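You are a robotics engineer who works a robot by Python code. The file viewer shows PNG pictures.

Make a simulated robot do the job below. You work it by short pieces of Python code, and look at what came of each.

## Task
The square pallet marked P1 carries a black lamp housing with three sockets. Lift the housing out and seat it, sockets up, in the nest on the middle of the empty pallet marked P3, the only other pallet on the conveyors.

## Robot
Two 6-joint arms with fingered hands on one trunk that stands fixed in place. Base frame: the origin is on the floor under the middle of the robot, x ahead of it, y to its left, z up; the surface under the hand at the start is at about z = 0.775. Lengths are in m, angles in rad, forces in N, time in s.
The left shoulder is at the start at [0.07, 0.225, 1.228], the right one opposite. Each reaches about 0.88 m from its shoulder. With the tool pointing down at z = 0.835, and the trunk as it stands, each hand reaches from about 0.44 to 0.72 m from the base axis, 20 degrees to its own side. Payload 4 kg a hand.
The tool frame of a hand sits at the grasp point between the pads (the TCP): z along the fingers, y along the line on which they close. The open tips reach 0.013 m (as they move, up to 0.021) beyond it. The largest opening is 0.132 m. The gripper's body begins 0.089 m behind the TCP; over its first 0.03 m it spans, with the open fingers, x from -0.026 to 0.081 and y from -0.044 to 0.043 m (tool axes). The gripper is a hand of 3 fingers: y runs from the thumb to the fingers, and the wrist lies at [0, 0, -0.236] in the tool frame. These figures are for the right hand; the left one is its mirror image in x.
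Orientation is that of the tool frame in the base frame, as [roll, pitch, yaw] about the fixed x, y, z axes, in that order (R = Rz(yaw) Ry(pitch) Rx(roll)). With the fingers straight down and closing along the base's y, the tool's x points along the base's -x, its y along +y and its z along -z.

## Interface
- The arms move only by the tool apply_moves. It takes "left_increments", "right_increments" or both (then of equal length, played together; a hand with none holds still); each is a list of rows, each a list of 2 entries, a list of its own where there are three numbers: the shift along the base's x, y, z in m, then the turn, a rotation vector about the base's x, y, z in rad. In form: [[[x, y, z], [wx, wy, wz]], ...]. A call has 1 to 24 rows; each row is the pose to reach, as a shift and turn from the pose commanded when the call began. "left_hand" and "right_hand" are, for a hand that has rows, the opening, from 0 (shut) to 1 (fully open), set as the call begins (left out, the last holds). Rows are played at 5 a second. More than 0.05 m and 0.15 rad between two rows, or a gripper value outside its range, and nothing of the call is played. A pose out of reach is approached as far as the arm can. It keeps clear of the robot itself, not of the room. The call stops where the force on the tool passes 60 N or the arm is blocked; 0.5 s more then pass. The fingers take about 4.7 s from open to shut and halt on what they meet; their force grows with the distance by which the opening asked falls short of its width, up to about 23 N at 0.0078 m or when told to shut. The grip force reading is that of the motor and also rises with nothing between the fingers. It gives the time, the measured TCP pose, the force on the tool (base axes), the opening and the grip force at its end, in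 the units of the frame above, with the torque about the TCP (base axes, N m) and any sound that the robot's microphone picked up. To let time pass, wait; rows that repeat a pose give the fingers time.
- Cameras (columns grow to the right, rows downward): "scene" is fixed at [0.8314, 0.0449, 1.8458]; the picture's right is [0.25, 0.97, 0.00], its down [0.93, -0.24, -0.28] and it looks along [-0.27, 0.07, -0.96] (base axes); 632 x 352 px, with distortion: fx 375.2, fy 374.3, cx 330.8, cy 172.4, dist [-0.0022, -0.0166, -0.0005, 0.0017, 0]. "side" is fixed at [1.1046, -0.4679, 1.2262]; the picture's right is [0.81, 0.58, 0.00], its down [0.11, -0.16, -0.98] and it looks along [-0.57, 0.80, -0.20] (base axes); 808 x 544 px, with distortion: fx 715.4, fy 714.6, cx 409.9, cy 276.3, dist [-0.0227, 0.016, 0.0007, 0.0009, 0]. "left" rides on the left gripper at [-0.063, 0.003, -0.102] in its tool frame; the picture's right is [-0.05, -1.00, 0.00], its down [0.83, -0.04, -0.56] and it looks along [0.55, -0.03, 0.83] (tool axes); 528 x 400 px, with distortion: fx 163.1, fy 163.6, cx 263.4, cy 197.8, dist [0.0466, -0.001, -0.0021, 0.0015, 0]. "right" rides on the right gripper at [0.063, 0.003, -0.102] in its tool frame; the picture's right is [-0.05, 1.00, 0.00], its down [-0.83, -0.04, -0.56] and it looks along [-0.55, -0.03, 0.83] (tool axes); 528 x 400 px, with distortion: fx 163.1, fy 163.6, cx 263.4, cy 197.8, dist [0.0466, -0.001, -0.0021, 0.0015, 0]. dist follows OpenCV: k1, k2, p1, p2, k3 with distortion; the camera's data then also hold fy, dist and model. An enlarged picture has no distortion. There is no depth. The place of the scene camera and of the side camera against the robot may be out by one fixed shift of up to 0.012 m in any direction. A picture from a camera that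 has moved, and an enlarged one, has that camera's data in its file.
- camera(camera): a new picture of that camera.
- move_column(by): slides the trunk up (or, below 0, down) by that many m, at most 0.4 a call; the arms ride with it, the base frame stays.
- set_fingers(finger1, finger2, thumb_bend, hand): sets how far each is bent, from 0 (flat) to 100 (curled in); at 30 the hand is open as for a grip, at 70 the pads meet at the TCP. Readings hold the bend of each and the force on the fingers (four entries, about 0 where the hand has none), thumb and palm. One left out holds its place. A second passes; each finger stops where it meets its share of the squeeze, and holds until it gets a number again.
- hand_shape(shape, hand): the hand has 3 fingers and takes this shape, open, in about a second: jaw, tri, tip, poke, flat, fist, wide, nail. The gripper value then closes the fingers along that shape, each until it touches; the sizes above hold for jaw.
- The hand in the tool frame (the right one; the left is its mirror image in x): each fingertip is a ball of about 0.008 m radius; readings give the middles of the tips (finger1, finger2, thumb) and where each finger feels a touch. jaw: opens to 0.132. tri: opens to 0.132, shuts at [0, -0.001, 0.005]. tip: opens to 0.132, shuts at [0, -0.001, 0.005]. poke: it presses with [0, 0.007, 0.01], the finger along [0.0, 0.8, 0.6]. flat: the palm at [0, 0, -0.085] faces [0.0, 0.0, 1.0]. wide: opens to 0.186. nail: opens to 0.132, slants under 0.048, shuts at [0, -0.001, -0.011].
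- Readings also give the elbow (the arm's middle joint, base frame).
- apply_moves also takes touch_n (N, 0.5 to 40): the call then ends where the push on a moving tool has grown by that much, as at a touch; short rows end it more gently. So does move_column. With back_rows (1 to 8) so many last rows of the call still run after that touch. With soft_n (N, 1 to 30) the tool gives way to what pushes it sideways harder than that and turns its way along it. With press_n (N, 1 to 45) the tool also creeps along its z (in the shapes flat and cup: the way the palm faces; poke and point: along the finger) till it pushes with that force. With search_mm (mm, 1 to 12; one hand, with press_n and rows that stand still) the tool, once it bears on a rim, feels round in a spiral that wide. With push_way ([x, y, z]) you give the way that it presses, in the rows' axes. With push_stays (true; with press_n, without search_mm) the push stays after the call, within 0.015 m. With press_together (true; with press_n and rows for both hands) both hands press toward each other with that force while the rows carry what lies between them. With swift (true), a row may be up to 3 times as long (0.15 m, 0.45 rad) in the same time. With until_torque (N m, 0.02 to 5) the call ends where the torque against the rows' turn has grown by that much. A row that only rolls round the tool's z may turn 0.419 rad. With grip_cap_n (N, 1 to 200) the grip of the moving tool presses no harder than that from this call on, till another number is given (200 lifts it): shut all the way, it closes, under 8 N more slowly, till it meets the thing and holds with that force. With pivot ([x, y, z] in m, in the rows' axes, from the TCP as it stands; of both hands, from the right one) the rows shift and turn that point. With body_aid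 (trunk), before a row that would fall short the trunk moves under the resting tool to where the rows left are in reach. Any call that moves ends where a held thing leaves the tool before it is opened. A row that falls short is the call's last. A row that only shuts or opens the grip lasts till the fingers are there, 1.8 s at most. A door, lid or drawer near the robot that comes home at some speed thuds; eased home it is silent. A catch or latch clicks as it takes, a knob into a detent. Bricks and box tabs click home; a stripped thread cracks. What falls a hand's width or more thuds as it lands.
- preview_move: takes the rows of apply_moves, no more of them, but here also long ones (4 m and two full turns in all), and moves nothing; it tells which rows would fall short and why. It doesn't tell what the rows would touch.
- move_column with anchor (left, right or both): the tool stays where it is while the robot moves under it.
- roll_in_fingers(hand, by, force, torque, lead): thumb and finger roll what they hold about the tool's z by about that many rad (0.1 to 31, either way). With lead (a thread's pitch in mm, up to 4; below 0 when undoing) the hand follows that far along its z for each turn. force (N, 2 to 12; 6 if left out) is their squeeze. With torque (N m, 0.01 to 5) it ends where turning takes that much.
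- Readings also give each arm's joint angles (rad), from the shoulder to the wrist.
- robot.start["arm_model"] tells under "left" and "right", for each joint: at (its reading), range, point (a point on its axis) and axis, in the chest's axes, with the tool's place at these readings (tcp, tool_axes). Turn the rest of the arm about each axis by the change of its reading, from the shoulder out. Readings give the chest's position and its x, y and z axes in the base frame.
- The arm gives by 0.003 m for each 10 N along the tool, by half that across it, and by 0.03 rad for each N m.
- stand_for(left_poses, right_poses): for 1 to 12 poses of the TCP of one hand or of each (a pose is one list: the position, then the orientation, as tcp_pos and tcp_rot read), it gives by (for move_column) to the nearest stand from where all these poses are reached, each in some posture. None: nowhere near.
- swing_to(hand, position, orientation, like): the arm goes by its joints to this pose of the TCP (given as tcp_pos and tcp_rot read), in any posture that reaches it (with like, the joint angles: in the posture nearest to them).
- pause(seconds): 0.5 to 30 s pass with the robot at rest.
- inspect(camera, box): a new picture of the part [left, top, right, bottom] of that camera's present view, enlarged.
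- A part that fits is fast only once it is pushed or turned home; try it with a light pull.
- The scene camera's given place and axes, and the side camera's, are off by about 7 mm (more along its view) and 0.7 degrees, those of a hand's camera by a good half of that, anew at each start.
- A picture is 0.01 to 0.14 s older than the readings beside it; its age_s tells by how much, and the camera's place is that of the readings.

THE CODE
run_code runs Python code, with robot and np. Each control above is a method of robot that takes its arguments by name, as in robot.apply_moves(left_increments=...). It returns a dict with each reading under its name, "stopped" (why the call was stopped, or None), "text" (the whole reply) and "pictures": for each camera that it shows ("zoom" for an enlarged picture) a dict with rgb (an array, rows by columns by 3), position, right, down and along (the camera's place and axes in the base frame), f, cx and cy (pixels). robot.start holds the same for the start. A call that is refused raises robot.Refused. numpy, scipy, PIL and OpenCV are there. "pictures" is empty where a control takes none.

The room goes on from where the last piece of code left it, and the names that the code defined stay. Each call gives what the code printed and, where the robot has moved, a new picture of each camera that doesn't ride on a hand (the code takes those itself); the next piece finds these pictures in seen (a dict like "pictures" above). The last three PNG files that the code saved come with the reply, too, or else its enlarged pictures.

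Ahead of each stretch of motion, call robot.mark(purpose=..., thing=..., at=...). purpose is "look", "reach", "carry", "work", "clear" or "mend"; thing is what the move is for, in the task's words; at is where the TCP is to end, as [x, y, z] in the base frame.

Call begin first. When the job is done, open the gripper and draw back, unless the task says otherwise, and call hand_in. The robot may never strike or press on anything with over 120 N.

Request:
begin()

```text
The code runs in /workdir/runs/start0.
time: 0.0
left_tcp_pos: [0.4905, 0.3861, 1.221]
left_tcp_rot: [3.14, 0.003, 3.133]
left_force: [0.5, 0.7, 0.1]
left_ft_torque: [0.02, 0.01, -0.01]
left_width: 0.1317
left_grasp_force: 0.1
left_shape: jaw
left_bend: [30.0, 30.0, 30.0]
left_finger forces: [0.0, 0.1, 0.0, 0.0, 0.1, 0.0]
left_fingertips: [[-0.0114, 0.0735, 0.0058], [0.0124, 0.0742, 0.0047], [0.0004, -0.0755, 0.0038]]
left_joint angles: [2.983, 0.494, 0.0, 1.611, -0.501, -1.354, 1.583]
left_elbow: [0.1441, 0.3772, 1.5015]
right_tcp_pos: [0.6324, -0.1119, 1.2306]
right_tcp_rot: [-3.141, 0.005, 3.136]
right_force: [-0.1, 0.1, 0.3]
right_ft_torque: [0.03, -0.01, 0.01]
right_width: 0.1321
right_grasp_force: 0.1
right_shape: jaw
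right_bend: [30.0, 30.0, 30.0]
right_finger forces: [0.0, 0.0, 0.2, 0.0, 0.0, 0.0]
right_fingertips: [[0.0122, 0.0739, 0.005], [-0.0122, 0.0741, 0.005], [0.0, -0.075, 0.0039]]
right_joint angles: [2.478, -0.213, 0.0, 0.92, 0.164, -1.522, -1.435]
right_elbow: [0.2884, -0.1598, 1.4602]
trunk travel left (down, up): [-0.761, 0.079]
chest position: [0.0236, -0.0005, 1.2281]
chest axes: [[0.9998, -0.0003, -0.0192], [0.0003, 1.0, -0.0001], [0.0192, 0.0001, 0.9998]]
at 0 s; pictures: scene, side
```

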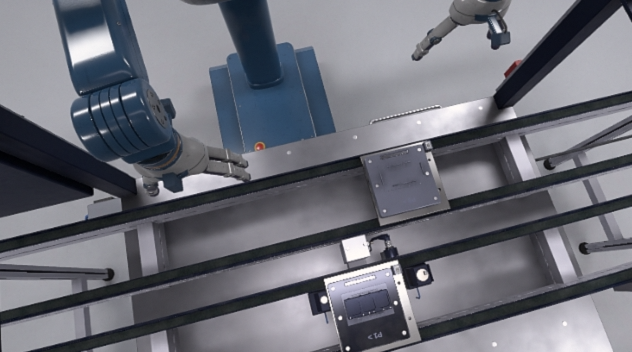

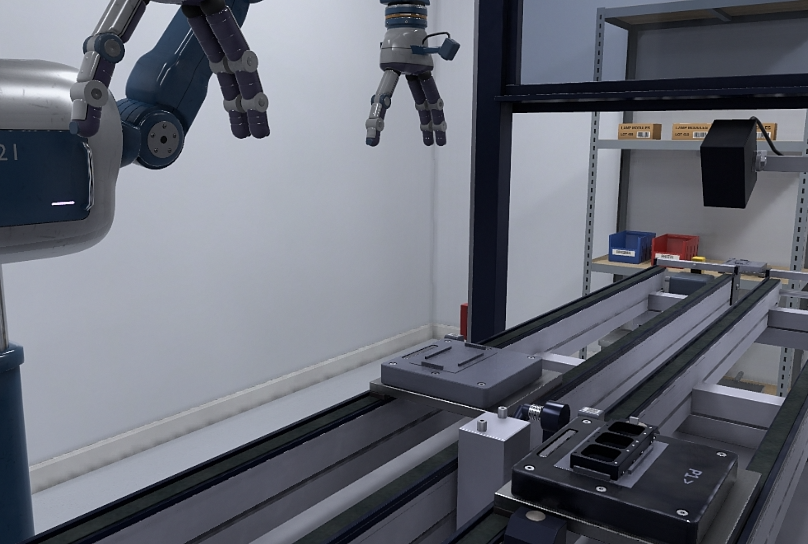

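```python
from PIL import Image
def sv(p,n): Image.fromarray(p['rgb']).save(n)
print(robot.start.keys())
r1=robot.inspect(camera='scene',box=[310,250,430,352]); z1=r1['pictures']['zoom']; sv(z1,'a.png')
r2=robot.inspect(camera='scene',box=[345,130,465,232]); z2=r2['pictures']['zoom']; sv(z2,'b.png')
r3=robot.inspect(camera='side',box=[520,380,740,530]); z3=r3['pictures']['zoom']; sv(z3,'c.png')
for z in (z1,z2,z3): print({k:(v if k!='rgb' else v.shape) for k,v in z.items()})
print(r1['text'])
```

```text
dict_keys(['stopped', 'text', 'time', 'left_tcp_pos', 'left_tcp_rot', 'left_force', 'left_ft_torque', 'left_width', 'left_grasp_force', 'left_shape', 'left_bend', 'left_finger forces', 'left_fingertips', 'left_joint angles', 'left_elbow', 'right_tcp_pos', 'right_tcp_rot', 'right_force', 'right_ft_torque', 'right_width', 'right_grasp_force', 'right_shape', 'right_bend', 'right_finger forces', 'right_fingertips', 'right_joint angles', 'right_elbow', 'trunk travel left (down, up)', 'chest position', 'chest axes', 'pictures', 'arm_model'])
{'position': array([0.8314, 0.0449, 1.8458]), 'right': array([0.252 , 0.9677, 0.    ]), 'down': array([ 0.9295, -0.242 , -0.2785]), 'along': array([-0.2695,  0.0702, -0.9604]), 'f': 1283.6, 'cx': 182.2, 'cy': -266.2, 'age_s': 0.075, 'rgb': (351, 632, 3)}
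{'position': array([0.8314, 0.0449, 1.8458]), 'right': array([0.252 , 0.9677, 0.    ]), 'down': array([ 0.9295, -0.242 , -0.2785]), 'along': array([-0.2695,  0.0702, -0.9604]), 'f': 1287.9, 'cx': 61.5, 'cy': 145.8, 'age_s': 0.075, 'rgb': (351, 632, 3)}
{'position': array([ 1.1046, -0.4679,  1.2262]), 'right': array([0.8143, 0.5805, 0.    ]), 'down': array([ 0.1138, -0.1596, -0.9806]), 'along': array([-0.5692,  0.7985, -0.196 ]), 'f': 2579.1, 'cx': -391.8, 'cy': -374.3, 'age_s': 0.041, 'rgb': (545, 808, 3)}
3.42 times; it has an f, cx and cy of its own
at 0 s; pictures: a.png, b.png, c.png
```

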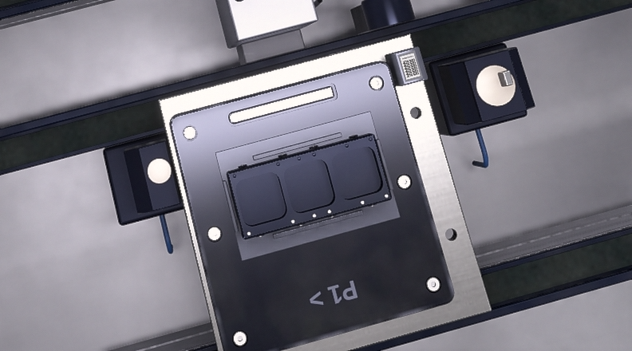

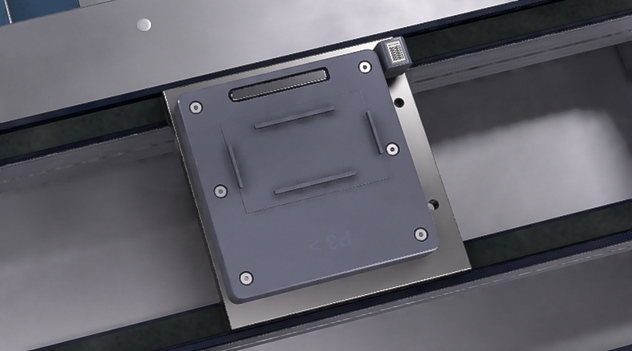

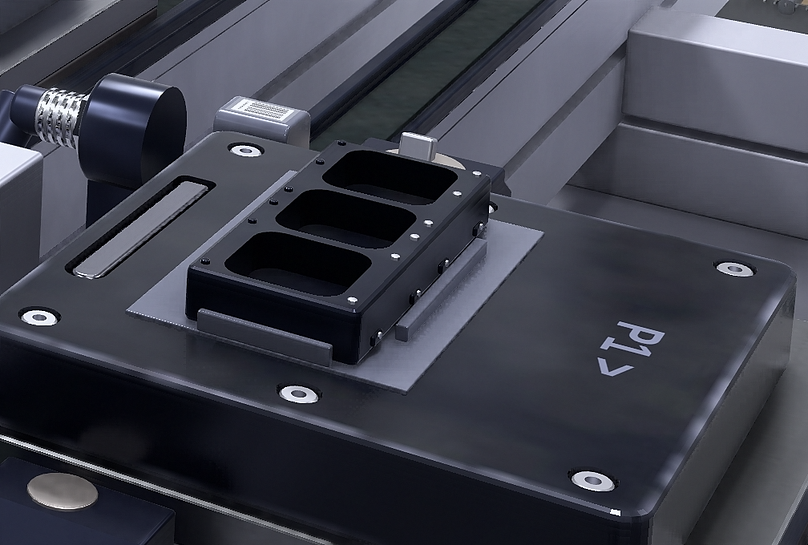

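```python
r=robot.inspect(camera='side',box=[370,320,560,430]); z4=r['pictures']['zoom']; sv(z4,'a.png')
r=robot.inspect(camera='scene',box=[335,278,400,328]); z5=r['pictures']['zoom']; sv(z5,'b.png')
r=robot.inspect(camera='scene',box=[368,152,433,202]); z6=r['pictures']['zoom']; sv(z6,'c.png')
for z in (z4,z5,z6): print({k:(v if k!='rgb' else v.shape) for k,v in z.items()})
print(robot.start['arm_model'])
```

```text
{'position': array([ 1.1046, -0.4679,  1.2262]), 'right': array([0.8143, 0.5805, 0.    ]), 'down': array([ 0.1138, -0.1596, -0.9806]), 'along': array([-0.5692,  0.7985, -0.196 ]), 'f': 3039.9, 'cx': 169.7, 'cy': -147.8, 'age_s': 0.041, 'rgb': (545, 808, 3)}
{'position': array([0.8314, 0.0449, 1.8458]), 'right': array([0.252 , 0.9677, 0.    ]), 'down': array([ 0.9295, -0.242 , -0.2785]), 'along': array([-0.2695,  0.0702, -0.9604]), 'f': 2620.2, 'cx': 60.3, 'cy': -739.8, 'age_s': 0.075, 'rgb': (351, 632, 3)}
{'position': array([0.8314, 0.0449, 1.8458]), 'right': array([0.252 , 0.9677, 0.    ]), 'down': array([ 0.9295, -0.242 , -0.2785]), 'along': array([-0.2695,  0.0702, -0.9604]), 'f': 2629.3, 'cx': -172.2, 'cy': 143.0, 'age_s': 0.075, 'rgb': (351, 632, 3)}
{'left': {'at': [2.98259, 0.4941, 0.0, 1.61146, -0.50039, -1.35403, 1.58266], 'range': [[-1.15192, 2.96706], [-0.40143, 2.56563], [0.0, 0.0], [0.03491, 2.51327], [-2.86234, 2.86234], [-2.00713, 2.00713], [-3.00197, 3.00197]], 'point': [[0.0465, 0.1549, 0.0014], [0.0465, 0.2249, 0.0014], [0.0583, 0.2708, 0.0857], [0.1157, 0.3778, 0.2784], [0.2206, 0.3901, 0.2866], [0.4331, 0.3859, 0.2489], [0.4354, 0.3861, 0.1939]], 'axis': [[0.0, -1.0, -0.0001], [-0.9902, 0.0, 0.1394], [0.0, 0.0, 0.0], [-0.0661, 0.8804, -0.4696], [-0.9844, 0.0193, 0.1747], [-0.0202, -0.9998, -0.0032], [-0.0412, -0.0024, 0.9991]], 'slides':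 [False, False, False, False, False, False, False], 'tcp': [0.4429, 0.3865, 0.0127], 'tool_axes': [[-0.9991, 0.0083, -0.0411], [0.0082, 1.0, 0.0027], [0.0412, 0.0024, -0.9991]]}, 'right': {'at': [2.47784, -0.21258, 0.0, 0.91979, 0.16354, -1.52263, -1.43553], 'range': [[-1.15192, 2.96706], [-0.40143, 2.56563], [0.0, 0.0], [0.03491, 2.51327], [-2.86234, 2.86234], [-2.00713, 2.00713], [-3.00197, 3.00197]], 'point': [[0.0465, -0.1551, 0.0013], [0.0465, -0.2251, 0.0013], [0.1033, -0.2047, 0.0769], [0.2599, -0.1571, 0.2353], [0.3601, -0.1391, 0.2645], [0.5742, -0.1115, 0.2635], [0.5766, -0.1115, 0.2086]], 'axis': [[0.0, -1.0, -0.0001], [0.7994, 0.0001, -0.6009], [0.0, 0.0, 0.0], [-0.1267, 0.9775, -0.1685], [0.9918, 0.1278, -0.0044], [0.1278, -0.9918, 0.0058], [0.0441, -0.0002, -0.999]], 'slides': [False, False, False, False, False, False, False], 'tcp': [0.5846, -0.1115, 0.0274], 'tool_axes': [[-0.999, 0.007, -0.0441], [0.007, 1.0, 0.0002], [0.0441, -0.0002, -0.999]]}}
at 0 s; pictures: a.png, b.png, c.png
```

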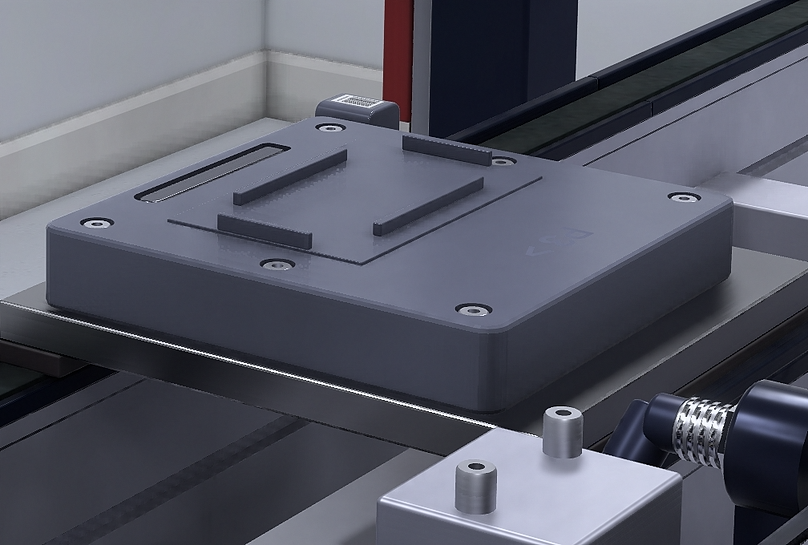

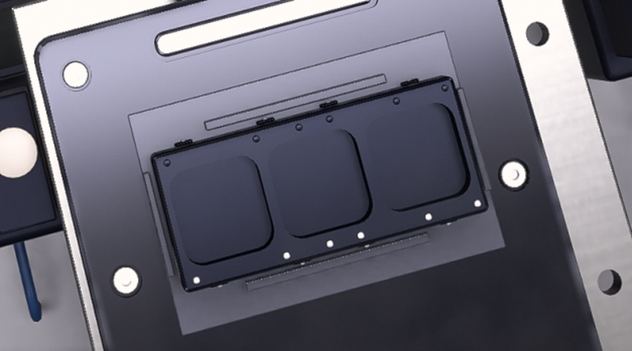

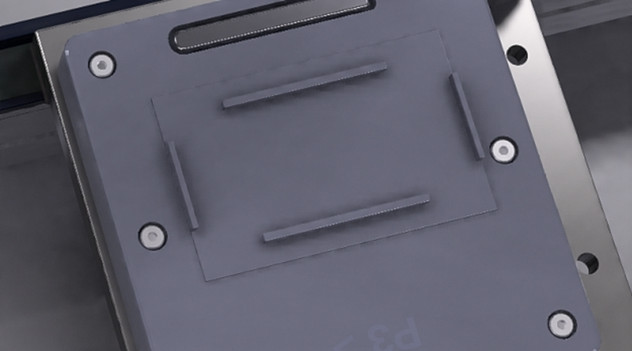

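```python
import cv2
def ray(p,u,v):
    if 'dist' in p and p.get('dist') is not None:
        K=np.array([[p['f'],0,p['cx']],[0,p.get('fy',p['f']),p['cy']],[0,0,1]])
        x,y=cv2.undistortPoints(np.array([[[u,v]]],float),K,np.array(p['dist'],float))[0,0]
    else:
        x=(u-p['cx'])/p['f']; y=(v-p['cy'])/p['f']
    d=np.array(p['along'])+x*np.array(p['right'])+y*np.array(p['down'])
    return np.array(p['position'],float),d/np.linalg.norm(d)
def tri(*obs):
    A=np.zeros((3,3));b=np.zeros(3);R=[]
    for p,(u,v) in obs:
        o,d=ray(p,u,v);M=np.eye(3)-np.outer(d,d);A+=M;b+=M@o;R.append((o,M))
    X=np.linalg.solve(A,b)
    return X,[np.linalg.norm(M@(X-o)) for o,M in R]
def onz(p,uv,z):
    o,d=ray(p,*uv);return o+d*(z-o[2])/d[2]
def proj(p,X):
    d=np.array(X)-p['position'];w=d@p['along']
    return np.array([p['cx']+p['f']*(d@p['right'])/w,p['cy']+p['f']*(d@p['down'])/w])
np.set_printoptions(precision=4,suppress=True)
S1=[((190,132),(39,317)),((376,83),(245,150)),((214,234),(298,394)),((240,338),(594,481)),((433,285),(735,269))]
S3=[((196,107),(96,223)),((365,67),(329,128)),((220,191),(278,265)),((392,149),(503,162)),((246,278),(473,310)),((421,234),(684,198))]
for a,b in S1: print(tri((z1,a),(z3,b)))
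print()
for a,b in S3: print(tri((z2,a),(z4,b)))
print('housing top dots')
for a,b in [((167,162),(205,261)),((196,280),(352,299)),((477,203),(477,173)),((444,88),(341,142)),((287,255),(396,256)),((428,216),(457,194))]: print(tri((z5,a),(z3,b)))
print('P1 plate')
for a,b in [((129,115),(126,311)),((183,335),(407,391)),((505,246),(544,231))]: print(tri((z5,a),(z3,b)))
print('P3 plate')
for a,b in [((151,99),(167,221)),((205,281),(361,263)),((496,209),(542,177))]: print(tri((z6,a),(z4,b)))
print('P3 ribs')
for a,b in [((223,103),(237,194)),((386,65),(344,149)),((264,236),(378,224)),((428,197),(481,177)),((171,142),(219,215)),((196,227),(310,235)),((456,73),(403,136)),((482,156),(491,151))]: print(tri((z6,a),(z4,b)))
```

```text
(array([0.8542, 0.0483, 0.9469]), [np.float64(0.0059318844305025304), np.float64(0.0059318844305024)])
(array([0.8545, 0.1777, 0.9444]), [np.float64(0.004844346053812352), np.float64(0.004844346053812608)])
(array([0.9191, 0.0466, 0.9477]), [np.float64(0.004923621557292656), np.float64(0.004923621557292858)])
(array([0.9832, 0.0461, 0.9479]), [np.float64(0.004375626565446517), np.float64(0.0043756265654462554)])
(array([0.9838, 0.1754, 0.9452]), [np.float64(0.00326715050850683), np.float64(0.0032671505085065493)])

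(array([0.5801, 0.2181, 0.9424]), [np.float64(0.007071884589981436), np.float64(0.007071884589981781)])
(array([0.5802, 0.3484, 0.9399]), [np.float64(0.0059269645756378124), np.float64(0.005926964575637626)])
(array([0.6458, 0.2168, 0.9427]), [np.float64(0.006976386962951501), np.float64(0.006976386962951522)])
(array([0.6461, 0.3474, 0.9401]), [np.float64(0.006239849049166098), np.float64(0.006239849049165887)])
(array([0.7108, 0.2158, 0.9429]), [np.float64(0.006143516461874856), np.float64(0.006143516461874822)])
(array([0.7108, 0.3466, 0.9402]), [np.float64(0.00525197331841763), np.float64(0.0052519733184176)])
housing top dots
(array([0.887 , 0.069 , 0.9619]), [np.float64(0.005255587529626963), np.float64(0.0052555875296269065)])
(array([0.9229, 0.0682, 0.9627]), [np.float64(0.004770698848605125), np.float64(0.0047706988486052974)])
(array([0.923 , 0.1607, 0.9605]), [np.float64(0.004189723269073173), np.float64(0.004189723269072894)])
(array([0.8872, 0.161 , 0.9602]), [np.float64(0.0044953491317288995), np.float64(0.004495349131729025)])
(array([0.923 , 0.098 , 0.9618]), [np.float64(0.004635963888266202), np.float64(0.004635963888266111)])
(array([0.923 , 0.1445, 0.9606]), [np.float64(0.004321117972512478), np.float64(0.004321117972512819)])
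P1 plate
(array([0.8709, 0.0614, 0.9479]), [np.float64(0.005505857164937011), np.float64(0.005505857164936845)])
(array([0.9391, 0.0601, 0.9486]), [np.float64(0.004736669710912794), np.float64(0.0047366697109129515)])
(array([0.9391, 0.1673, 0.9465]), [np.float64(0.003997016247648197), np.float64(0.0039970162476482)])
P3 plate
(array([0.5971, 0.231 , 0.9427]), [np.float64(0.00677621137425114), np.float64(0.006776211374251158)])
(array([0.6661, 0.2297, 0.9436]), [np.float64(0.006351145937752334), np.float64(0.006351145937752454)])
(array([0.6661, 0.3375, 0.9412]), [np.float64(0.005689261697690802), np.float64(0.005689261697690868)])
P3 ribs
(array([0.6061, 0.2547, 0.9465]), [np.float64(0.006790558102785948), np.float64(0.006790558102785852)])
(array([0.6065, 0.3154, 0.9455]), [np.float64(0.006212885677282719), np.float64(0.006212885677282882)])
(array([0.6566, 0.254 , 0.9468]), [np.float64(0.006528387715307846), np.float64(0.006528387715307755)])
(array([0.657 , 0.3144, 0.9455]), [np.float64(0.006059124421971936), np.float64(0.006059124421972137)])
(array([0.6154, 0.2322, 0.9477]), [np.float64(0.006515124231785518), np.float64(0.006515124231785518)])
(array([0.6476, 0.2316, 0.9478]), [np.float64(0.006478896214204546), np.float64(0.006478896214204529)])
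(array([0.6152, 0.3384, 0.9456]), [np.float64(0.005536034256122136), np.float64(0.0055360342561222775)])
(array([0.6476, 0.3374, 0.9465]), [np.float64(0.005954371564225501), np.float64(0.0059543715642253955)])
at 0 s; pictures: none, as the robot has not moved
```

```python
from scipy.spatial.transform import Rotation as Rot
R0=np.diag([-1.,1,-1])
def Rt(tilt,yaw=0,roll=0):
    return Rot.from_euler('z',yaw,degrees=True).as_matrix()@Rot.from_euler('y',-tilt,degrees=True).as_matrix()@R0@Rot.from_euler('z',roll,degrees=True).as_matrix()
def rpy(R): return Rot.from_matrix(R).as_euler('xyz')
print(Rt(60))
for t in (0,20,30,40,45,50,55,60,65,70,80):
    out=[]
    for P in ([0.905,0.115,0.958],[0.632,0.285,0.955]):
        try:
            r=robot.stand_for(left_poses=[list(P)+list(map(float,rpy(Rt(t))))]); out.append(r['text'])
        except Exception as e: out.append(str(e))
    print(t,out)
r=robot.inspect(camera='side',box=[440,380,620,500]); z7=r['pictures']['zoom']; sv(z7,'a.png')
r=robot.inspect(camera='scene',box=[330,222,420,282]); z8=r['pictures']['zoom']; sv(z8,'b.png')
r=robot.camera(camera='left'); L0=r['pictures']['left']; sv(L0,'c.png'); print({k:(v if k!='rgb' else v.shape) for k,v in L0.items()})
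```

```text
[[-0.5    0.     0.866]
 [ 0.     1.     0.   ]
 [-0.866  0.    -0.5  ]]
0 ['by: None', 'by: 0.0']
20 ['by: None', 'by: 0.0']
30 ['by: None', 'by: 0.0']
40 ['by: None', 'by: 0.0']
45 ['by: None', 'by: 0.0']
50 ['by: None', 'by: 0.0']
55 ['by: None', 'by: 0.0']
60 ['by: None', 'by: 0.0']
65 ['by: None', 'by: 0.0']
70 ['by: None', 'by: 0.0']
80 ['by: None', 'by: 0.0']
{'position': array([0.5522, 0.3902, 1.3226]), 'right': array([ 0.0449, -0.999 , -0.001 ]), 'down': array([-0.8324, -0.038 ,  0.5527]), 'along': array([-0.5523, -0.024 , -0.8334]), 'f': 163.1, 'cx': 263.4, 'cy': 197.8, 'fy': 163.6, 'dist': array([ 0.0466, -0.001 , -0.0021,  0.0015,  0.    ]), 'model': 'radial', 'age_s': 0.038, 'rgb': (400, 528, 3)}
at 0 s; pictures: scene, side, a.png, b.png, c.png
```

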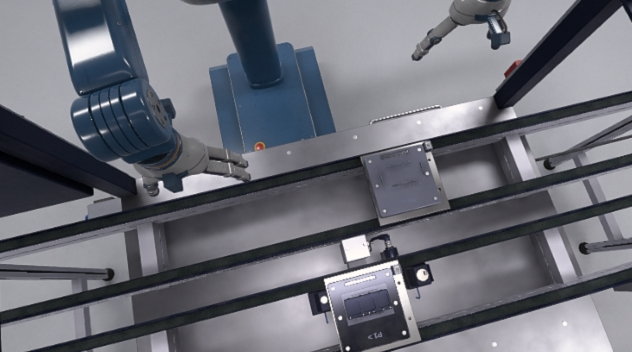

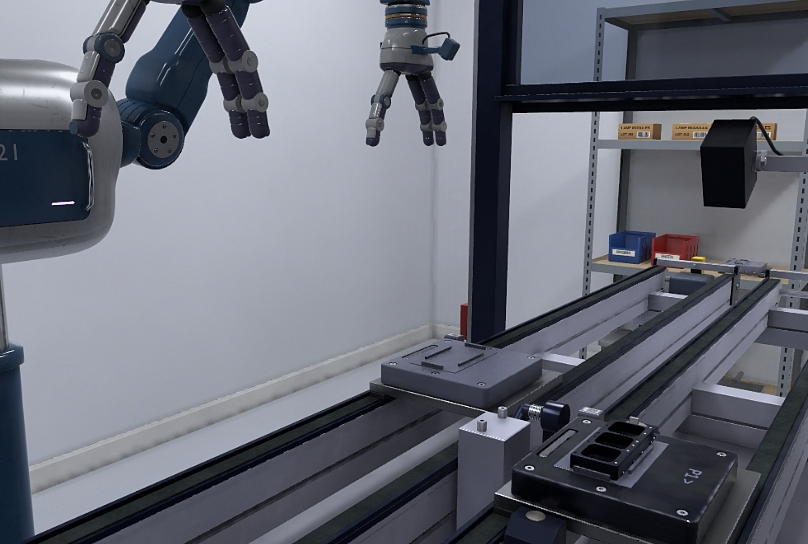

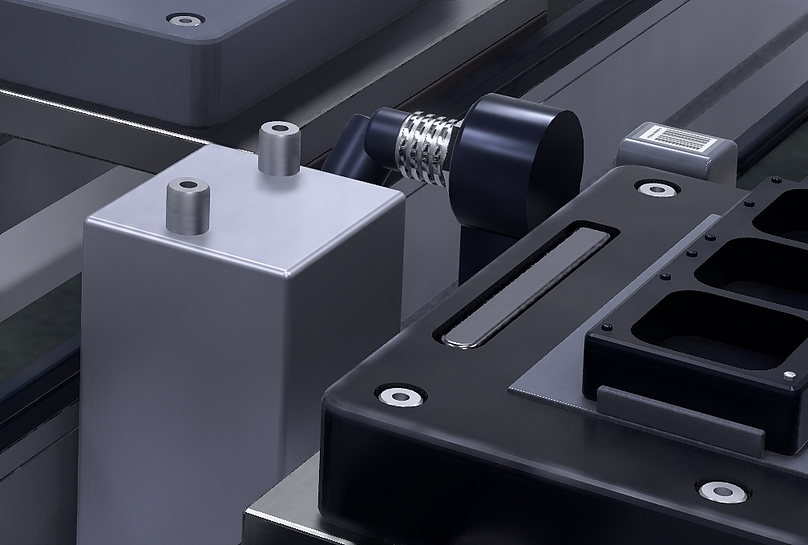

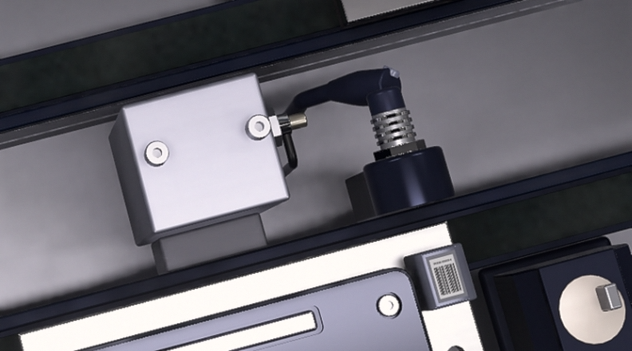

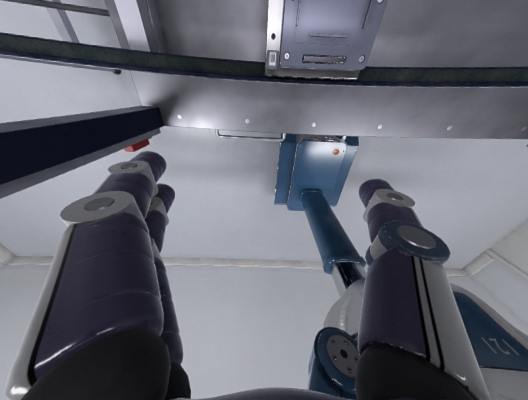

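```python
r=robot.camera(camera='right'); Rr0=r['pictures']['right']; sv(Rr0,'a.png'); print({k:(v if k!='rgb' else v.shape) for k,v in Rr0.items()})
print(proj(Rr0,[0.905,0.115,0.955]),proj(Rr0,[0.632,0.285,0.945]))
r=robot.inspect(camera='left',box=[262,0,392,90]); zl0=r['pictures']['zoom']; sv(zl0,'b.png')
for a,b in [((157,153),(187,184)),((259,126),(280,127)),((153,231),(287,275)),((288,195),(403,195))]: print(tri((z8,a),(z7,b)))
for t in (45,55,65,75,85):
  for yaw in (0,-8):
    out=[]
    for x in (0.84,0.86,0.87,0.88,0.89,0.90,0.91):
        r=robot.stand_for(left_poses=[[x,0.115,0.958]+list(map(float,rpy(Rt(t,yaw))))]); out.append(r['by'])
    print(t,yaw,out)
```

```text
{'position': array([ 0.5695, -0.1082,  1.3319]), 'right': array([ 0.0592,  0.9982, -0.0003]), 'down': array([ 0.8273, -0.0489,  0.5598]), 'along': array([ 0.5588, -0.0335, -0.8286]), 'f': 163.1, 'cx': 263.4, 'cy': 197.8, 'fy': 163.6, 'dist': array([ 0.0466, -0.001 , -0.0021,  0.0015,  0.    ]), 'model': 'radial', 'age_s': 0.021, 'rgb': (400, 528, 3)}
[343.8312 216.239 ] [452.213  110.0856]
(array([0.7752, 0.1047, 0.9515]), [np.float64(0.006045787333016091), np.float64(0.006045787333016101)])
(array([0.7752, 0.1473, 0.9507]), [np.float64(0.005979655403672623), np.float64(0.005979655403672652)])
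(array([0.8043, 0.0956, 0.9412]), [np.float64(0.006445291515409799), np.float64(0.006445291515410041)])
(array([0.804 , 0.1522, 0.9395]), [np.float64(0.006005602742325771), np.float64(0.006005602742325907)])
45 0 [None, None, None, None, None, None, None]
45 -8 [None, None, None, None, None, None, None]
55 0 [-0.1, -0.1, None, None, None, None, None]
55 -8 [-0.1, -0.1, None, None, None, None, None]
65 0 [-0.1, -0.1, -0.1, -0.1, None, None, None]
65 -8 [-0.1, -0.1, -0.1, -0.1, None, None, None]
75 0 [-0.2, -0.2, -0.2, -0.2, -0.2, None, None]
75 -8 [-0.2, -0.2, -0.2, -0.2, -0.2, -0.2, None]
85 0 [-0.2, -0.2, -0.2, -0.2, -0.2, -0.2, None]
85 -8 [-0.2, -0.2, -0.2, -0.2, -0.2, -0.2, None]
at 0 s; pictures: scene, side, a.png, b.png
```

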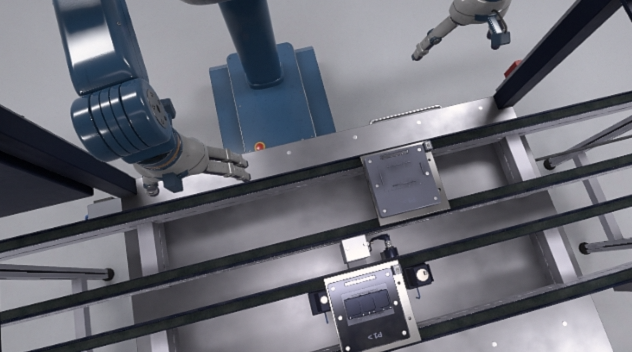

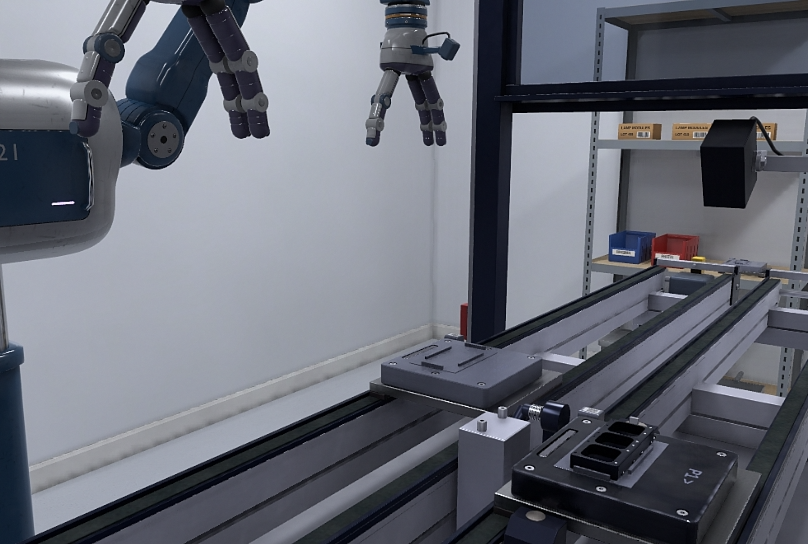

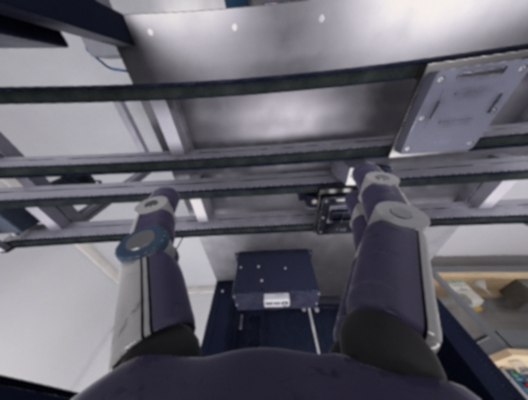

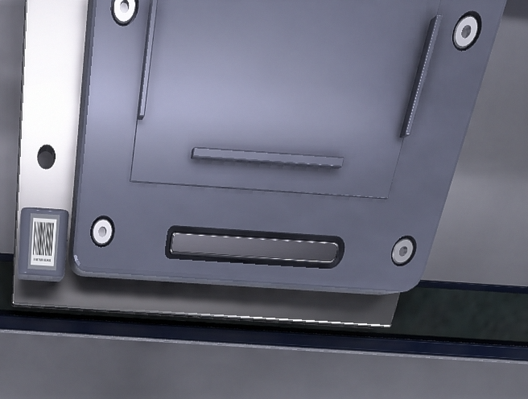

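```python
r=robot.inspect(camera='right',box=[385,50,528,160]); zr0=r['pictures']['zoom']; sv(zr0,'a.png')
r=robot.inspect(camera='right',box=[290,172,378,238]); zr1=r['pictures']['zoom']; sv(zr1,'b.png')
for uv in [(403,250),(102,231),(466,31),(123,6)]: print(onz(zl0,uv,0.941))
for a,b in S3: print(onz(z2,a,0.941),onz(z4,b,0.941))
```

```text
[0.5957 0.2222 0.941 ]
[0.5961 0.3521 0.941 ]
[0.6604 0.2217 0.941 ]
[0.661  0.3521 0.941 ]
[0.5737 0.2146 0.941 ] [0.585  0.2233 0.941 ]
[0.5753 0.3452 0.941 ] [0.588  0.3472 0.941 ]
[0.6394 0.2135 0.941 ] [0.6499 0.2231 0.941 ]
[0.6407 0.3442 0.941 ] [0.6533 0.3473 0.941 ]
[0.7052 0.2132 0.941 ] [0.7139 0.2229 0.941 ]
[0.7062 0.344  0.941 ] [0.7165 0.3468 0.941 ]
at 0 s; pictures: a.png, b.png
```

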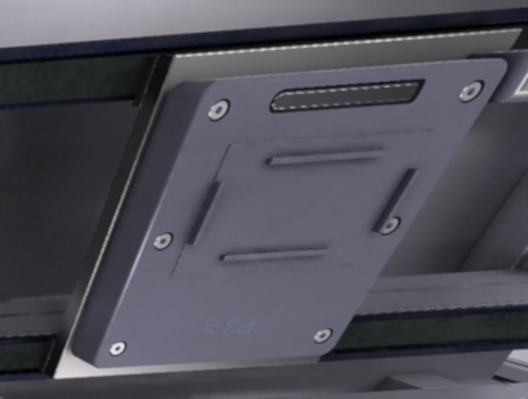

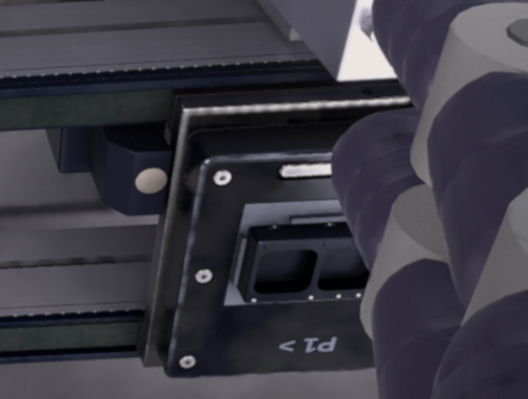

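```python
from scipy.optimize import least_squares
scr={'--':(-.065,-.065),'-+':(-.065,.065),'0-':(0,-.065),'0+':(0,.065),'+-':(.065,-.065),'++':(.065,.065)}
OBS=[]
for k,(a,b) in zip(['--','-+','0-','+-','++'],S1): OBS+= [('scene',z1,1,k,a),('side',z3,1,k,b)]
OBS.append(('scene',z1,1,'0+',(404,182)))
for k,(a,b) in zip(['--','-+','0-','0+','+-','++'],S3): OBS+= [('scene',z2,3,k,a),('side',z4,3,k,b)]
for k,a in zip(['--','-+','0-','0+'],[(403,250),(102,231),(466,31),(123,6)]): OBS.append(('left',zl0,3,k,a))
for k,a in zip(['--','-+','0-','0+','+-','++'],[(218,110),(470,91),(163,241),(391,225),(117,348),(322,335)]): OBS.append(('right',zr0,3,k,a))
for k,a in zip(['--','0-','+-'],[(222,177),(204,275),(187,361)]): OBS.append(('right',zr1,1,k,a))
cams=['scene','side','left','right']
def adj(p,e,sh=np.zeros(3)):
    q=dict(p);A=np.stack([p['right'],p['down'],p['along']],1)
    q['position']=p['position']+A@e[:3]+sh;A2=A@Rot.from_rotvec(e[3:]).as_matrix()
    q['right'],q['down'],q['along']=A2.T;return q
def pt(pp,xy,s=1,dz=0):
    c,sn=np.cos(pp[3]),np.sin(pp[3]);return pp[:3]+np.array([s*(c*xy[0]-sn*xy[1]),s*(sn*xy[0]+c*xy[1]),dz])
def res(x):
    P={1:x[:4],3:x[4:8]};s=x[8];sh=x[9:12];E=x[12:].reshape(4,6);o=[]
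    for c,p,n,k,uv in OBS:
        i=cams.index(c);q=adj(p,E[i],sh if i<2 else np.zeros(3))
        o+=list((proj(q,pt(P[n],scr[k],s))-uv)/1.0)
    o+=list(sh/0.006)
    for i in range(4):
        f=1 if i<2 else .55
        o+=list(E[i,:3]/(np.array([.004,.004,.006])*f))+list(E[i,3:]/(0.007*f))
    return np.array(o)
x0=np.r_[.92,.11,.945,0,.65,.28,.941,0,1,np.zeros(27)]
sol=least_squares(res,x0,x_scale=0.01);X=sol.x;sd=np.sqrt(np.diag(np.linalg.inv(sol.jac.T@sol.jac)))
print(X[:12],sd[:12],X[12:].reshape(4,6),sol.cost,sep='\n')
st=robot.start
pL=np.array(st['left_tcp_pos']);RL=Rot.from_euler('xyz',st['left_tcp_rot']).as_matrix()
def row(P,R,p0,R0_): return [list(map(float,np.array(P)-p0)),list(map(float,Rot.from_matrix(R@R0_.T).as_rotvec()))]
for t in (50,60,70,80):
    z=1.228-0.236*np.cos(np.radians(t))
    r=robot.preview_move(left_increments=[row([0.75,0.15,z],Rt(t,-7),pL,RL)]+[row([x,0.12,z],Rt(t,-7),pL,RL) for x in (0.86,0.88,0.9,0.92,0.94)])
    print(t,r['text'])
```

```text
[ 0.9271  0.1242  0.941  -0.0012  0.6568  0.2885  0.9408 -0.0018  0.9887
  0.0053  0.0032 -0.0093]
[0.0027 0.0019 0.003  0.0029 0.002  0.002  0.0031 0.0026 0.0052 0.0038
 0.0039 0.0034]
[[ 0.004   0.0026  0.0085 -0.0059  0.0087 -0.0068]
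 [-0.0013  0.0001 -0.0038  0.0092  0.0009 -0.0077]
 [-0.0001 -0.      0.0046 -0.0015  0.0002 -0.0019]
 [-0.0004  0.002  -0.005  -0.0052 -0.0005  0.0048]]
22.294760380809176
50 left hand would fall short: row 4, 5, 6 (row 4: the arm is stretched; short by 0.01 m and 0.0 rad; no clear posture reaches the last pose from here; with body_aid the robot looks for a place from which the rows are in reach)
left fingertips at the last pose, as now bent (base frame): [[0.958, 0.192, 1.083], [0.943, 0.194, 1.065], [0.931, 0.045, 1.075]]
60 left hand would fall short: row 2, 3, 4, 5, 6 (row 2: the arm can't take that pose from this posture; short by 0.006 m and 0.0 rad; no clear posture reaches the last pose from here; with body_aid the robot looks for a place from which the rows are in reach)
left fingertips at the last pose, as now bent (base frame): [[0.957, 0.192, 1.119], [0.945, 0.194, 1.098], [0.932, 0.045, 1.109]]
70 left hand would fall short: row 1, 2, 6 (row 1: the arm can't take that pose from this posture; short by 0.115 m and 0.401 rad; no clear posture reaches the last pose from here; with body_aid the robot looks for a place from which the rows are in reach)
left fingertips at the last pose, as now bent (base frame): [[0.955, 0.193, 1.158], [0.947, 0.194, 1.135], [0.932, 0.045, 1.147]]
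80 left hand would fall short: row 1, 2, 3, 4, 5 (row 1: the arm can't take that pose from this posture; short by 0.136 m and 0.541 rad; another posture of the arm reaches the last pose; with body_aid the robot looks for a place from which the rows are in reach)
left fingertips at the last pose, as now bent (base frame): [[0.953, 0.193, 1.199], [0.949, 0.193, 1.175], [0.932, 0.045, 1.187]]
at 0 s; pictures: scene, side
```

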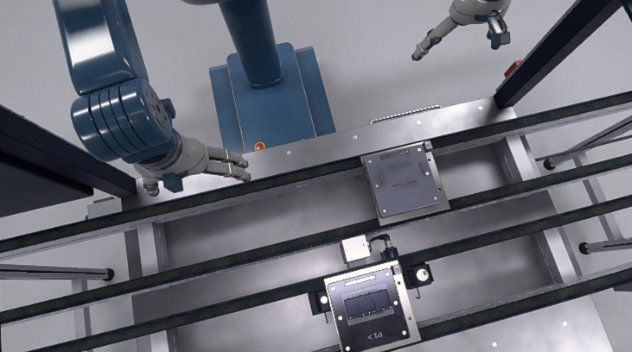

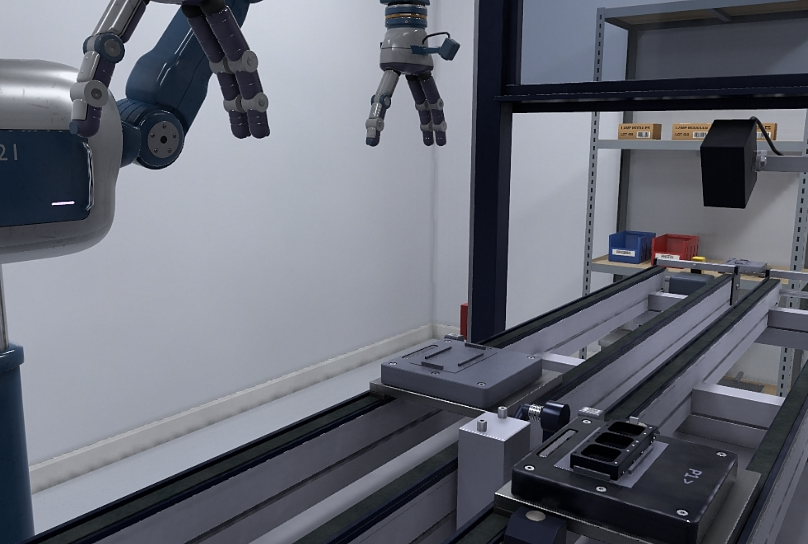

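```python
M=st['arm_model']['left'];q0=np.array(M['at']);PTS=np.array(M['point']);AX=np.array(M['axis']);RNG=np.array(M['range'])
def fkc(q):
    R=np.eye(3);t=np.zeros(3);J=[]
    for i in range(7):
        J.append(R@PTS[i]+t)
        if i==2: continue
        Ri=Rot.from_rotvec(AX[i]/np.linalg.norm(AX[i])*(q[i]-q0[i])).as_matrix()
        t=t+R@(PTS[i]-Ri@PTS[i]);R=R@Ri
    return R@np.array(M['tcp'])+t,R@np.array(M['tool_axes']).T,np.array(J)
pc,Rc,_=fkc(q0);RC=Rot.from_matrix(RL@Rc.T).as_matrix();TC=pL-RC@pc;print(RC,TC)
def fk(q,dz=0):
    p,R,J=fkc(q);T=TC+np.array([0.0192,0,1])*dz;return RC@p+T,RC@R,J@RC.T+T
idx=[0,1,3,4,5,6]
def ik(P,R,dz,qs):
    def f(x):
        q=np.zeros(7);q[idx]=x;p,Rr,_=fk(q,dz);return np.r_[p-P,0.3*Rot.from_matrix(Rr@R.T).as_rotvec()]
    s=least_squares(f,np.clip(np.array(qs)[idx],RNG[idx,0]+1e-4,RNG[idx,1]-1e-4),bounds=(RNG[idx,0],RNG[idx,1]));q=np.zeros(7);q[idx]=s.x;return q,np.linalg.norm(s.fun)
print(fk(q0)[2])
for t in (56,58,60,62,65):
  for dz in (-0.12,-0.16,-0.2):
    print(t,dz,ik([0.906,0.128,0.963],Rt(t,0,5.9),dz,[1.8,-.1,0,.4,0,-.5,1.57]),ik([0.636,0.292,0.963],Rt(t,0,5.9),dz,[2.5,.2,0,2,0,.5,1.57]))
print(Rt(60,0,5.9)@np.array([0.012,0.116,0]))
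r=robot.inspect(camera='side',box=[548,408,683,498]); z9=r['pictures']['zoom']; sv(z9,'a.png')
r=robot.inspect(camera='side',box=[385,315,520,405]); z10=r['pictures']['zoom']; sv(z10,'b.png')
r=robot.inspect(camera='side',box=[40,0,300,160]); z11=r['pictures']['zoom']; sv(z11,'c.png')
```

```text
[[ 0.9993  0.0003  0.0382]
 [-0.0003  1.      0.0008]
 [-0.0382 -0.0008  0.9993]] [ 0.0473 -0.0003  1.2255]
[[0.0939 0.1546 1.225 ]
 [0.0939 0.2246 1.225 ]
 [0.1089 0.2706 1.3087]
 [0.1737 0.3777 1.499 ]
 [0.2788 0.39   1.5032]
 [0.4897 0.3857 1.4574]
 [0.4899 0.3858 1.4024]]
56 -0.12 (array([ 1.8976, -0.163 ,  0.    ,  0.6451, -0.374 , -0.2812,  1.956 ]), np.float64(2.0461852799684083e-14)) (array([2.6631, 0.4043, 0.    , 2.1583, 0.0798, 0.501 , 0.9945]), np.float64(1.503434415725311e-11))
56 -0.16 (array([ 1.9523, -0.1622,  0.    ,  0.6254, -0.2777, -0.3491,  1.8619]), np.float64(8.407593796057016e-12)) (array([2.7733, 0.3992, 0.    , 2.1512, 0.2083, 0.3981, 0.8831]), np.float64(4.812300200223377e-12))
56 -0.2 (array([ 1.9858, -0.1598,  0.    ,  0.5648, -0.2086, -0.4389,  1.7904]), np.float64(3.628079395082719e-08)) (array([2.8712, 0.3833, 0.    , 2.1274, 0.397 , 0.2955, 0.7185]), np.float64(1.785563237489094e-10))
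58 -0.12 (array([ 1.9142, -0.1657,  0.    ,  0.7006, -0.5133, -0.2163,  2.099 ]), np.float64(5.439001865261185e-10)) (array([2.6517, 0.4154, 0.    , 2.1737, 0.039 , 0.5582, 1.0191]), np.float64(8.319527983188306e-12))
58 -0.16 (array([ 1.9732, -0.1652,  0.    ,  0.6886, -0.3637, -0.2772,  1.9522]), np.float64(2.602372640574081e-14)) (array([2.7652, 0.4121, 0.    , 2.1695, 0.1504, 0.4538, 0.9245]), np.float64(3.3439634951833513e-12))
58 -0.2 (array([ 2.0145, -0.163 ,  0.    ,  0.6423, -0.2613, -0.3583,  1.8486]), np.float64(1.2985401841265145e-07)) (array([2.8666, 0.3972, 0.    , 2.1485, 0.3032, 0.3479, 0.7964]), np.float64(1.1082755296977943e-10))
60 -0.12 (array([ 1.9258, -0.1683,  0.    ,  0.7471, -0.7473, -0.1624,  2.3359]), np.float64(1.3047077565578585e-10)) (array([2.6386, 0.4259, 0.    , 2.1876, 0.0022, 0.6157, 1.0395]), np.float64(2.501305074673237e-12))
60 -0.16 (array([ 1.9885, -0.168 ,  0.    ,  0.7413, -0.5005, -0.2133,  2.0924]), np.float64(3.760481621163886e-11)) (array([2.7554, 0.4248, 0.    , 2.1865, 0.1011, 0.5102, 0.9567]), np.float64(1.8062142568055108e-12))
60 -0.2 (array([ 2.0353, -0.1661,  0.    ,  0.705 , -0.3401, -0.2862,  1.9317]), np.float64(1.2188586647256797e-07)) (array([2.8603, 0.4111, 0.    , 2.1683, 0.2298, 0.4021, 0.8531]), np.float64(5.500765556730401e-11))
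62 -0.12 (array([ 1.9336, -0.1705,  0.    ,  0.7865, -1.1391, -0.1268,  2.7298]), np.float64(2.3746607076930135e-12)) (array([ 2.6238,  0.4355,  0.    ,  2.1999, -0.0316,  0.6733,  1.0567]), np.float64(8.716535764769948e-13))
62 -0.16 (array([ 1.9994, -0.1706,  0.    ,  0.7861, -0.7321, -0.1598,  2.3269]), np.float64(1.9013063626978382e-10)) (array([2.7438, 0.4369, 0.    , 2.2019, 0.0577, 0.567 , 0.9825]), np.float64(7.000790151998731e-13))
62 -0.2 (array([ 2.0507, -0.169 ,  0.    ,  0.7576, -0.4646, -0.2216,  2.0597]), np.float64(9.280722203746553e-08)) (array([2.8522, 0.4248, 0.    , 2.1867, 0.1696, 0.4573, 0.8959]), np.float64(1.9869557587648337e-11))
65 -0.12 (array([ 1.9147, -0.1712,  0.    ,  0.7679, -1.4163, -0.125 ,  3.002 ]), np.float64(0.0075466057243111576)) (array([ 2.5985,  0.4482,  0.    ,  2.2153, -0.0782,  0.7599,  1.0787]), np.float64(3.685295865365294e-13))
65 -0.16 (array([ 2.0091, -0.1742,  0.    ,  0.8417, -1.3854, -0.1164,  2.9833]), np.float64(1.1676806934794663e-08)) (array([2.7231, 0.4538, 0.    , 2.2222, 0.0001, 0.6527, 1.0132]), np.float64(8.48265940778169e-14))
65 -0.2 (array([ 2.066 , -0.173 ,  0.    ,  0.8228, -0.8325, -0.1436,  2.4318]), np.float64(1.5376532230547558e-13)) (array([2.8368, 0.4447, 0.    , 2.2117, 0.095 , 0.5415, 0.9434]), np.float64(2.274671441562299e-12))
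[-0.      0.1166 -0.    ]
at 0 s; pictures: a.png, b.png, c.png
```

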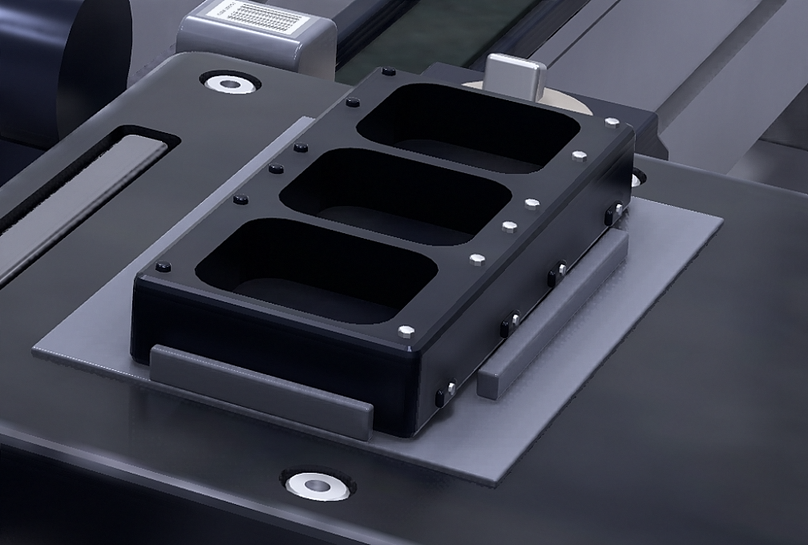

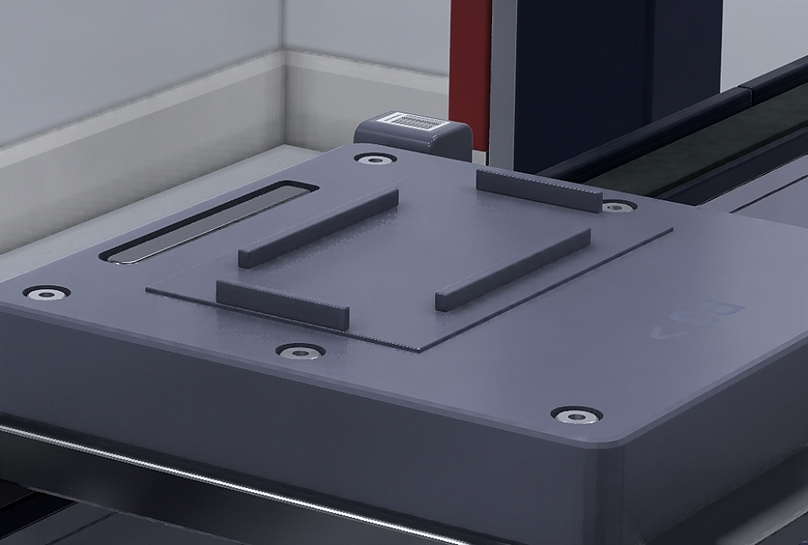

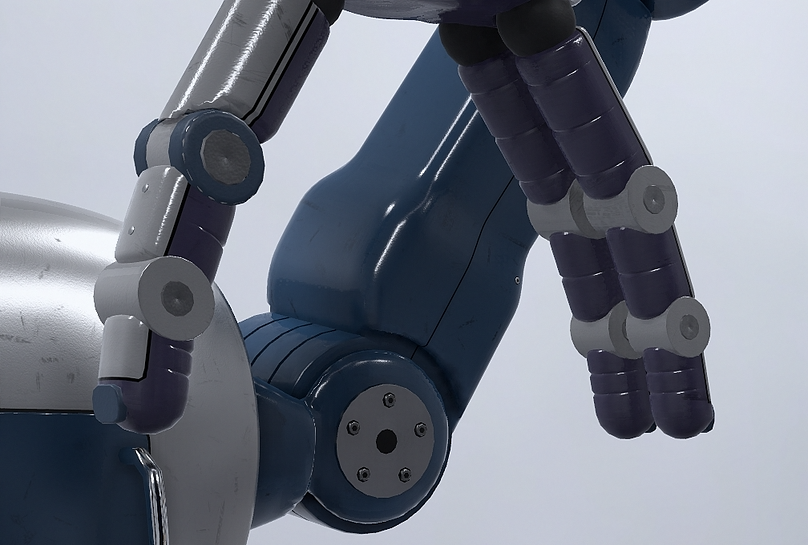

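```python
E=X[12:].reshape(4,6);sh=X[9:12]
sc=lambda p:adj(p,E[0],sh); sd_=lambda p:adj(p,E[1],sh)
s9=sd_(z9);s5=sc(z5);s6=sc(z6);s10=sd_(z10)
for nm,a,b in [('plate',(129,115),(32,349)),('plate',(183,335),(496,483)),('plate',(505,246),(723,218)),('dot',(167,162),(163,265)),('dot',(196,280),(406,329)),('dot',(477,203),(612,121)),('dot',(444,88),(388,70))]: print(nm,tri((s5,a),(s9,b)))
zp=0.942
def height(p,bot,top):
    B=onz(p,bot,zp);o,d=ray(p,*top);t=np.linalg.norm((B-o)[:2])/np.linalg.norm(d[:2]);return B,(o+t*d)[2]-zp
print('housing',height(s9,(412,438),(413,346)),height(s9,(131,362),(134,274)))
print('end rib',height(s9,(368,441),(369,408)),height(s9,(150,380),(151,349)))
print('long rib',height(s9,(496,400),(497,377)))
print('P3 end rib',height(s10,(345,331),(345,309)),height(s10,(447,312),(447,296)))
for uv in [(152,153),(186,294),(489,210),(455,74)]: print('corner',onz(s5,uv,0.955))
SC=sc(robot.start['pictures']['scene'])
for nm,uv in [('table edge',(300,143)),('table edge',(440,108)),('post',(500,103)),('post',(130,190))]: print(nm,onz(SC,uv,0.775))
for dz in (-0.17,-0.2):
 for t in (60,62,64):
  rows=[row([0.7,0.26,1.02-dz],Rt(25,0,3),pL,RL),row([0.88,0.14,1.02-dz],Rt(t-3,0,5.9),pL,RL),row([0.90,0.128,0.99-dz],Rt(t,0,5.9),pL,RL)]+[row([x-0.0192*dz,0.128,0.962-dz],Rt(t,0,5.9),pL,RL) for x in (0.905,0.91,0.915,0.92,0.925,0.93)]
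  print(dz,t,robot.preview_move(left_increments=rows)['text'].split('\n')[0])
```

```text
plate (array([0.879 , 0.0736, 0.9419]), [np.float64(7.146140999797344e-05), np.float64(7.146140999836855e-05)])
plate (array([0.947 , 0.0733, 0.9419]), [np.float64(4.663488122703269e-05), np.float64(4.663488122712753e-05)])
plate (array([0.947 , 0.1793, 0.9423]), [np.float64(5.9515013138190184e-05), np.float64(5.951501313823132e-05)])
dot (array([0.895 , 0.0813, 0.9564]), [np.float64(7.005155191879423e-06), np.float64(7.0051551918461995e-06)])
dot (array([0.9308, 0.081 , 0.9568]), [np.float64(3.2604972954465355e-05), np.float64(3.260497295419536e-05)])
dot (array([0.931 , 0.1725, 0.9567]), [np.float64(4.109282541148466e-05), np.float64(4.109282541165738e-05)])
dot (array([0.8953, 0.1723, 0.9565]), [np.float64(9.862212711717092e-05), np.float64(9.862212711709584e-05)])
housing (array([0.9332, 0.0792, 0.942 ]), np.float64(0.013578927024685106)) (array([0.8923, 0.078 , 0.942 ]), np.float64(0.013509005451578737))
end rib (array([0.9286, 0.0747, 0.942 ]), np.float64(0.004890932218606148)) (array([0.8968, 0.0743, 0.942 ]), np.float64(0.004730269637327256))
long rib (array([0.9388, 0.0976, 0.942 ]), np.float64(0.0034785447662464275))
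P3 end rib (array([0.6585, 0.2381, 0.942 ]), np.float64(0.00468803533580564)) (array([0.6687, 0.2613, 0.942 ]), np.float64(0.0034564200318941696))
corner [0.8913 0.0775 0.955 ]
corner [0.9342 0.077  0.955 ]
corner [0.9341 0.1758 0.955 ]
corner [0.8923 0.1772 0.955 ]
table edge [0.4403 0.0701 0.775 ]
table edge [0.4338 0.5128 0.775 ]
post [0.463  0.6989 0.775 ]
post [ 0.461  -0.4364  0.775 ]
-0.17 60 left hand would fall short: row 6, 7, 8, 9 (row 6: the arm is stretched; short by 0.005 m and 0.0 rad; no clear posture reaches the last pose from here; with body_aid the robot looks for a place from which the rows are in reach)
-0.17 62 left hand would fall short: row 7, 8, 9 (row 7: the arm is stretched; short by 0.006 m and 0.0 rad; no clear posture reaches the last pose from here; with body_aid the robot looks for a place from which the rows are in reach)
-0.17 64 left hand would fall short: row 8, 9 (row 8: the arm is stretched; short by 0.008 m and 0.0 rad; no clear posture reaches the last pose from here; with body_aid the robot looks for a place from which the rows are in reach)
-0.2 60 left hand would fall short: row 6, 7, 8, 9 (row 6: the arm is stretched; short by 0.008 m and 0.0 rad; no clear posture reaches the last pose from here; with body_aid the robot looks for a place from which the rows are in reach)
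-0.2 62 left hand would fall short: row 6, 7, 8, 9 (row 6: the arm is stretched; short by 0.003 m and 0.0 rad; no clear posture reaches the last pose from here; with body_aid the robot looks for a place from which the rows are in reach)
-0.2 64 left hand would fall short: row 7, 8, 9 (row 7: the arm is stretched; short by 0.004 m and 0.0 rad; no clear posture reaches the last pose from here; with body_aid the robot looks for a place from which the rows are in reach)
at 0 s; pictures: scene, side
```

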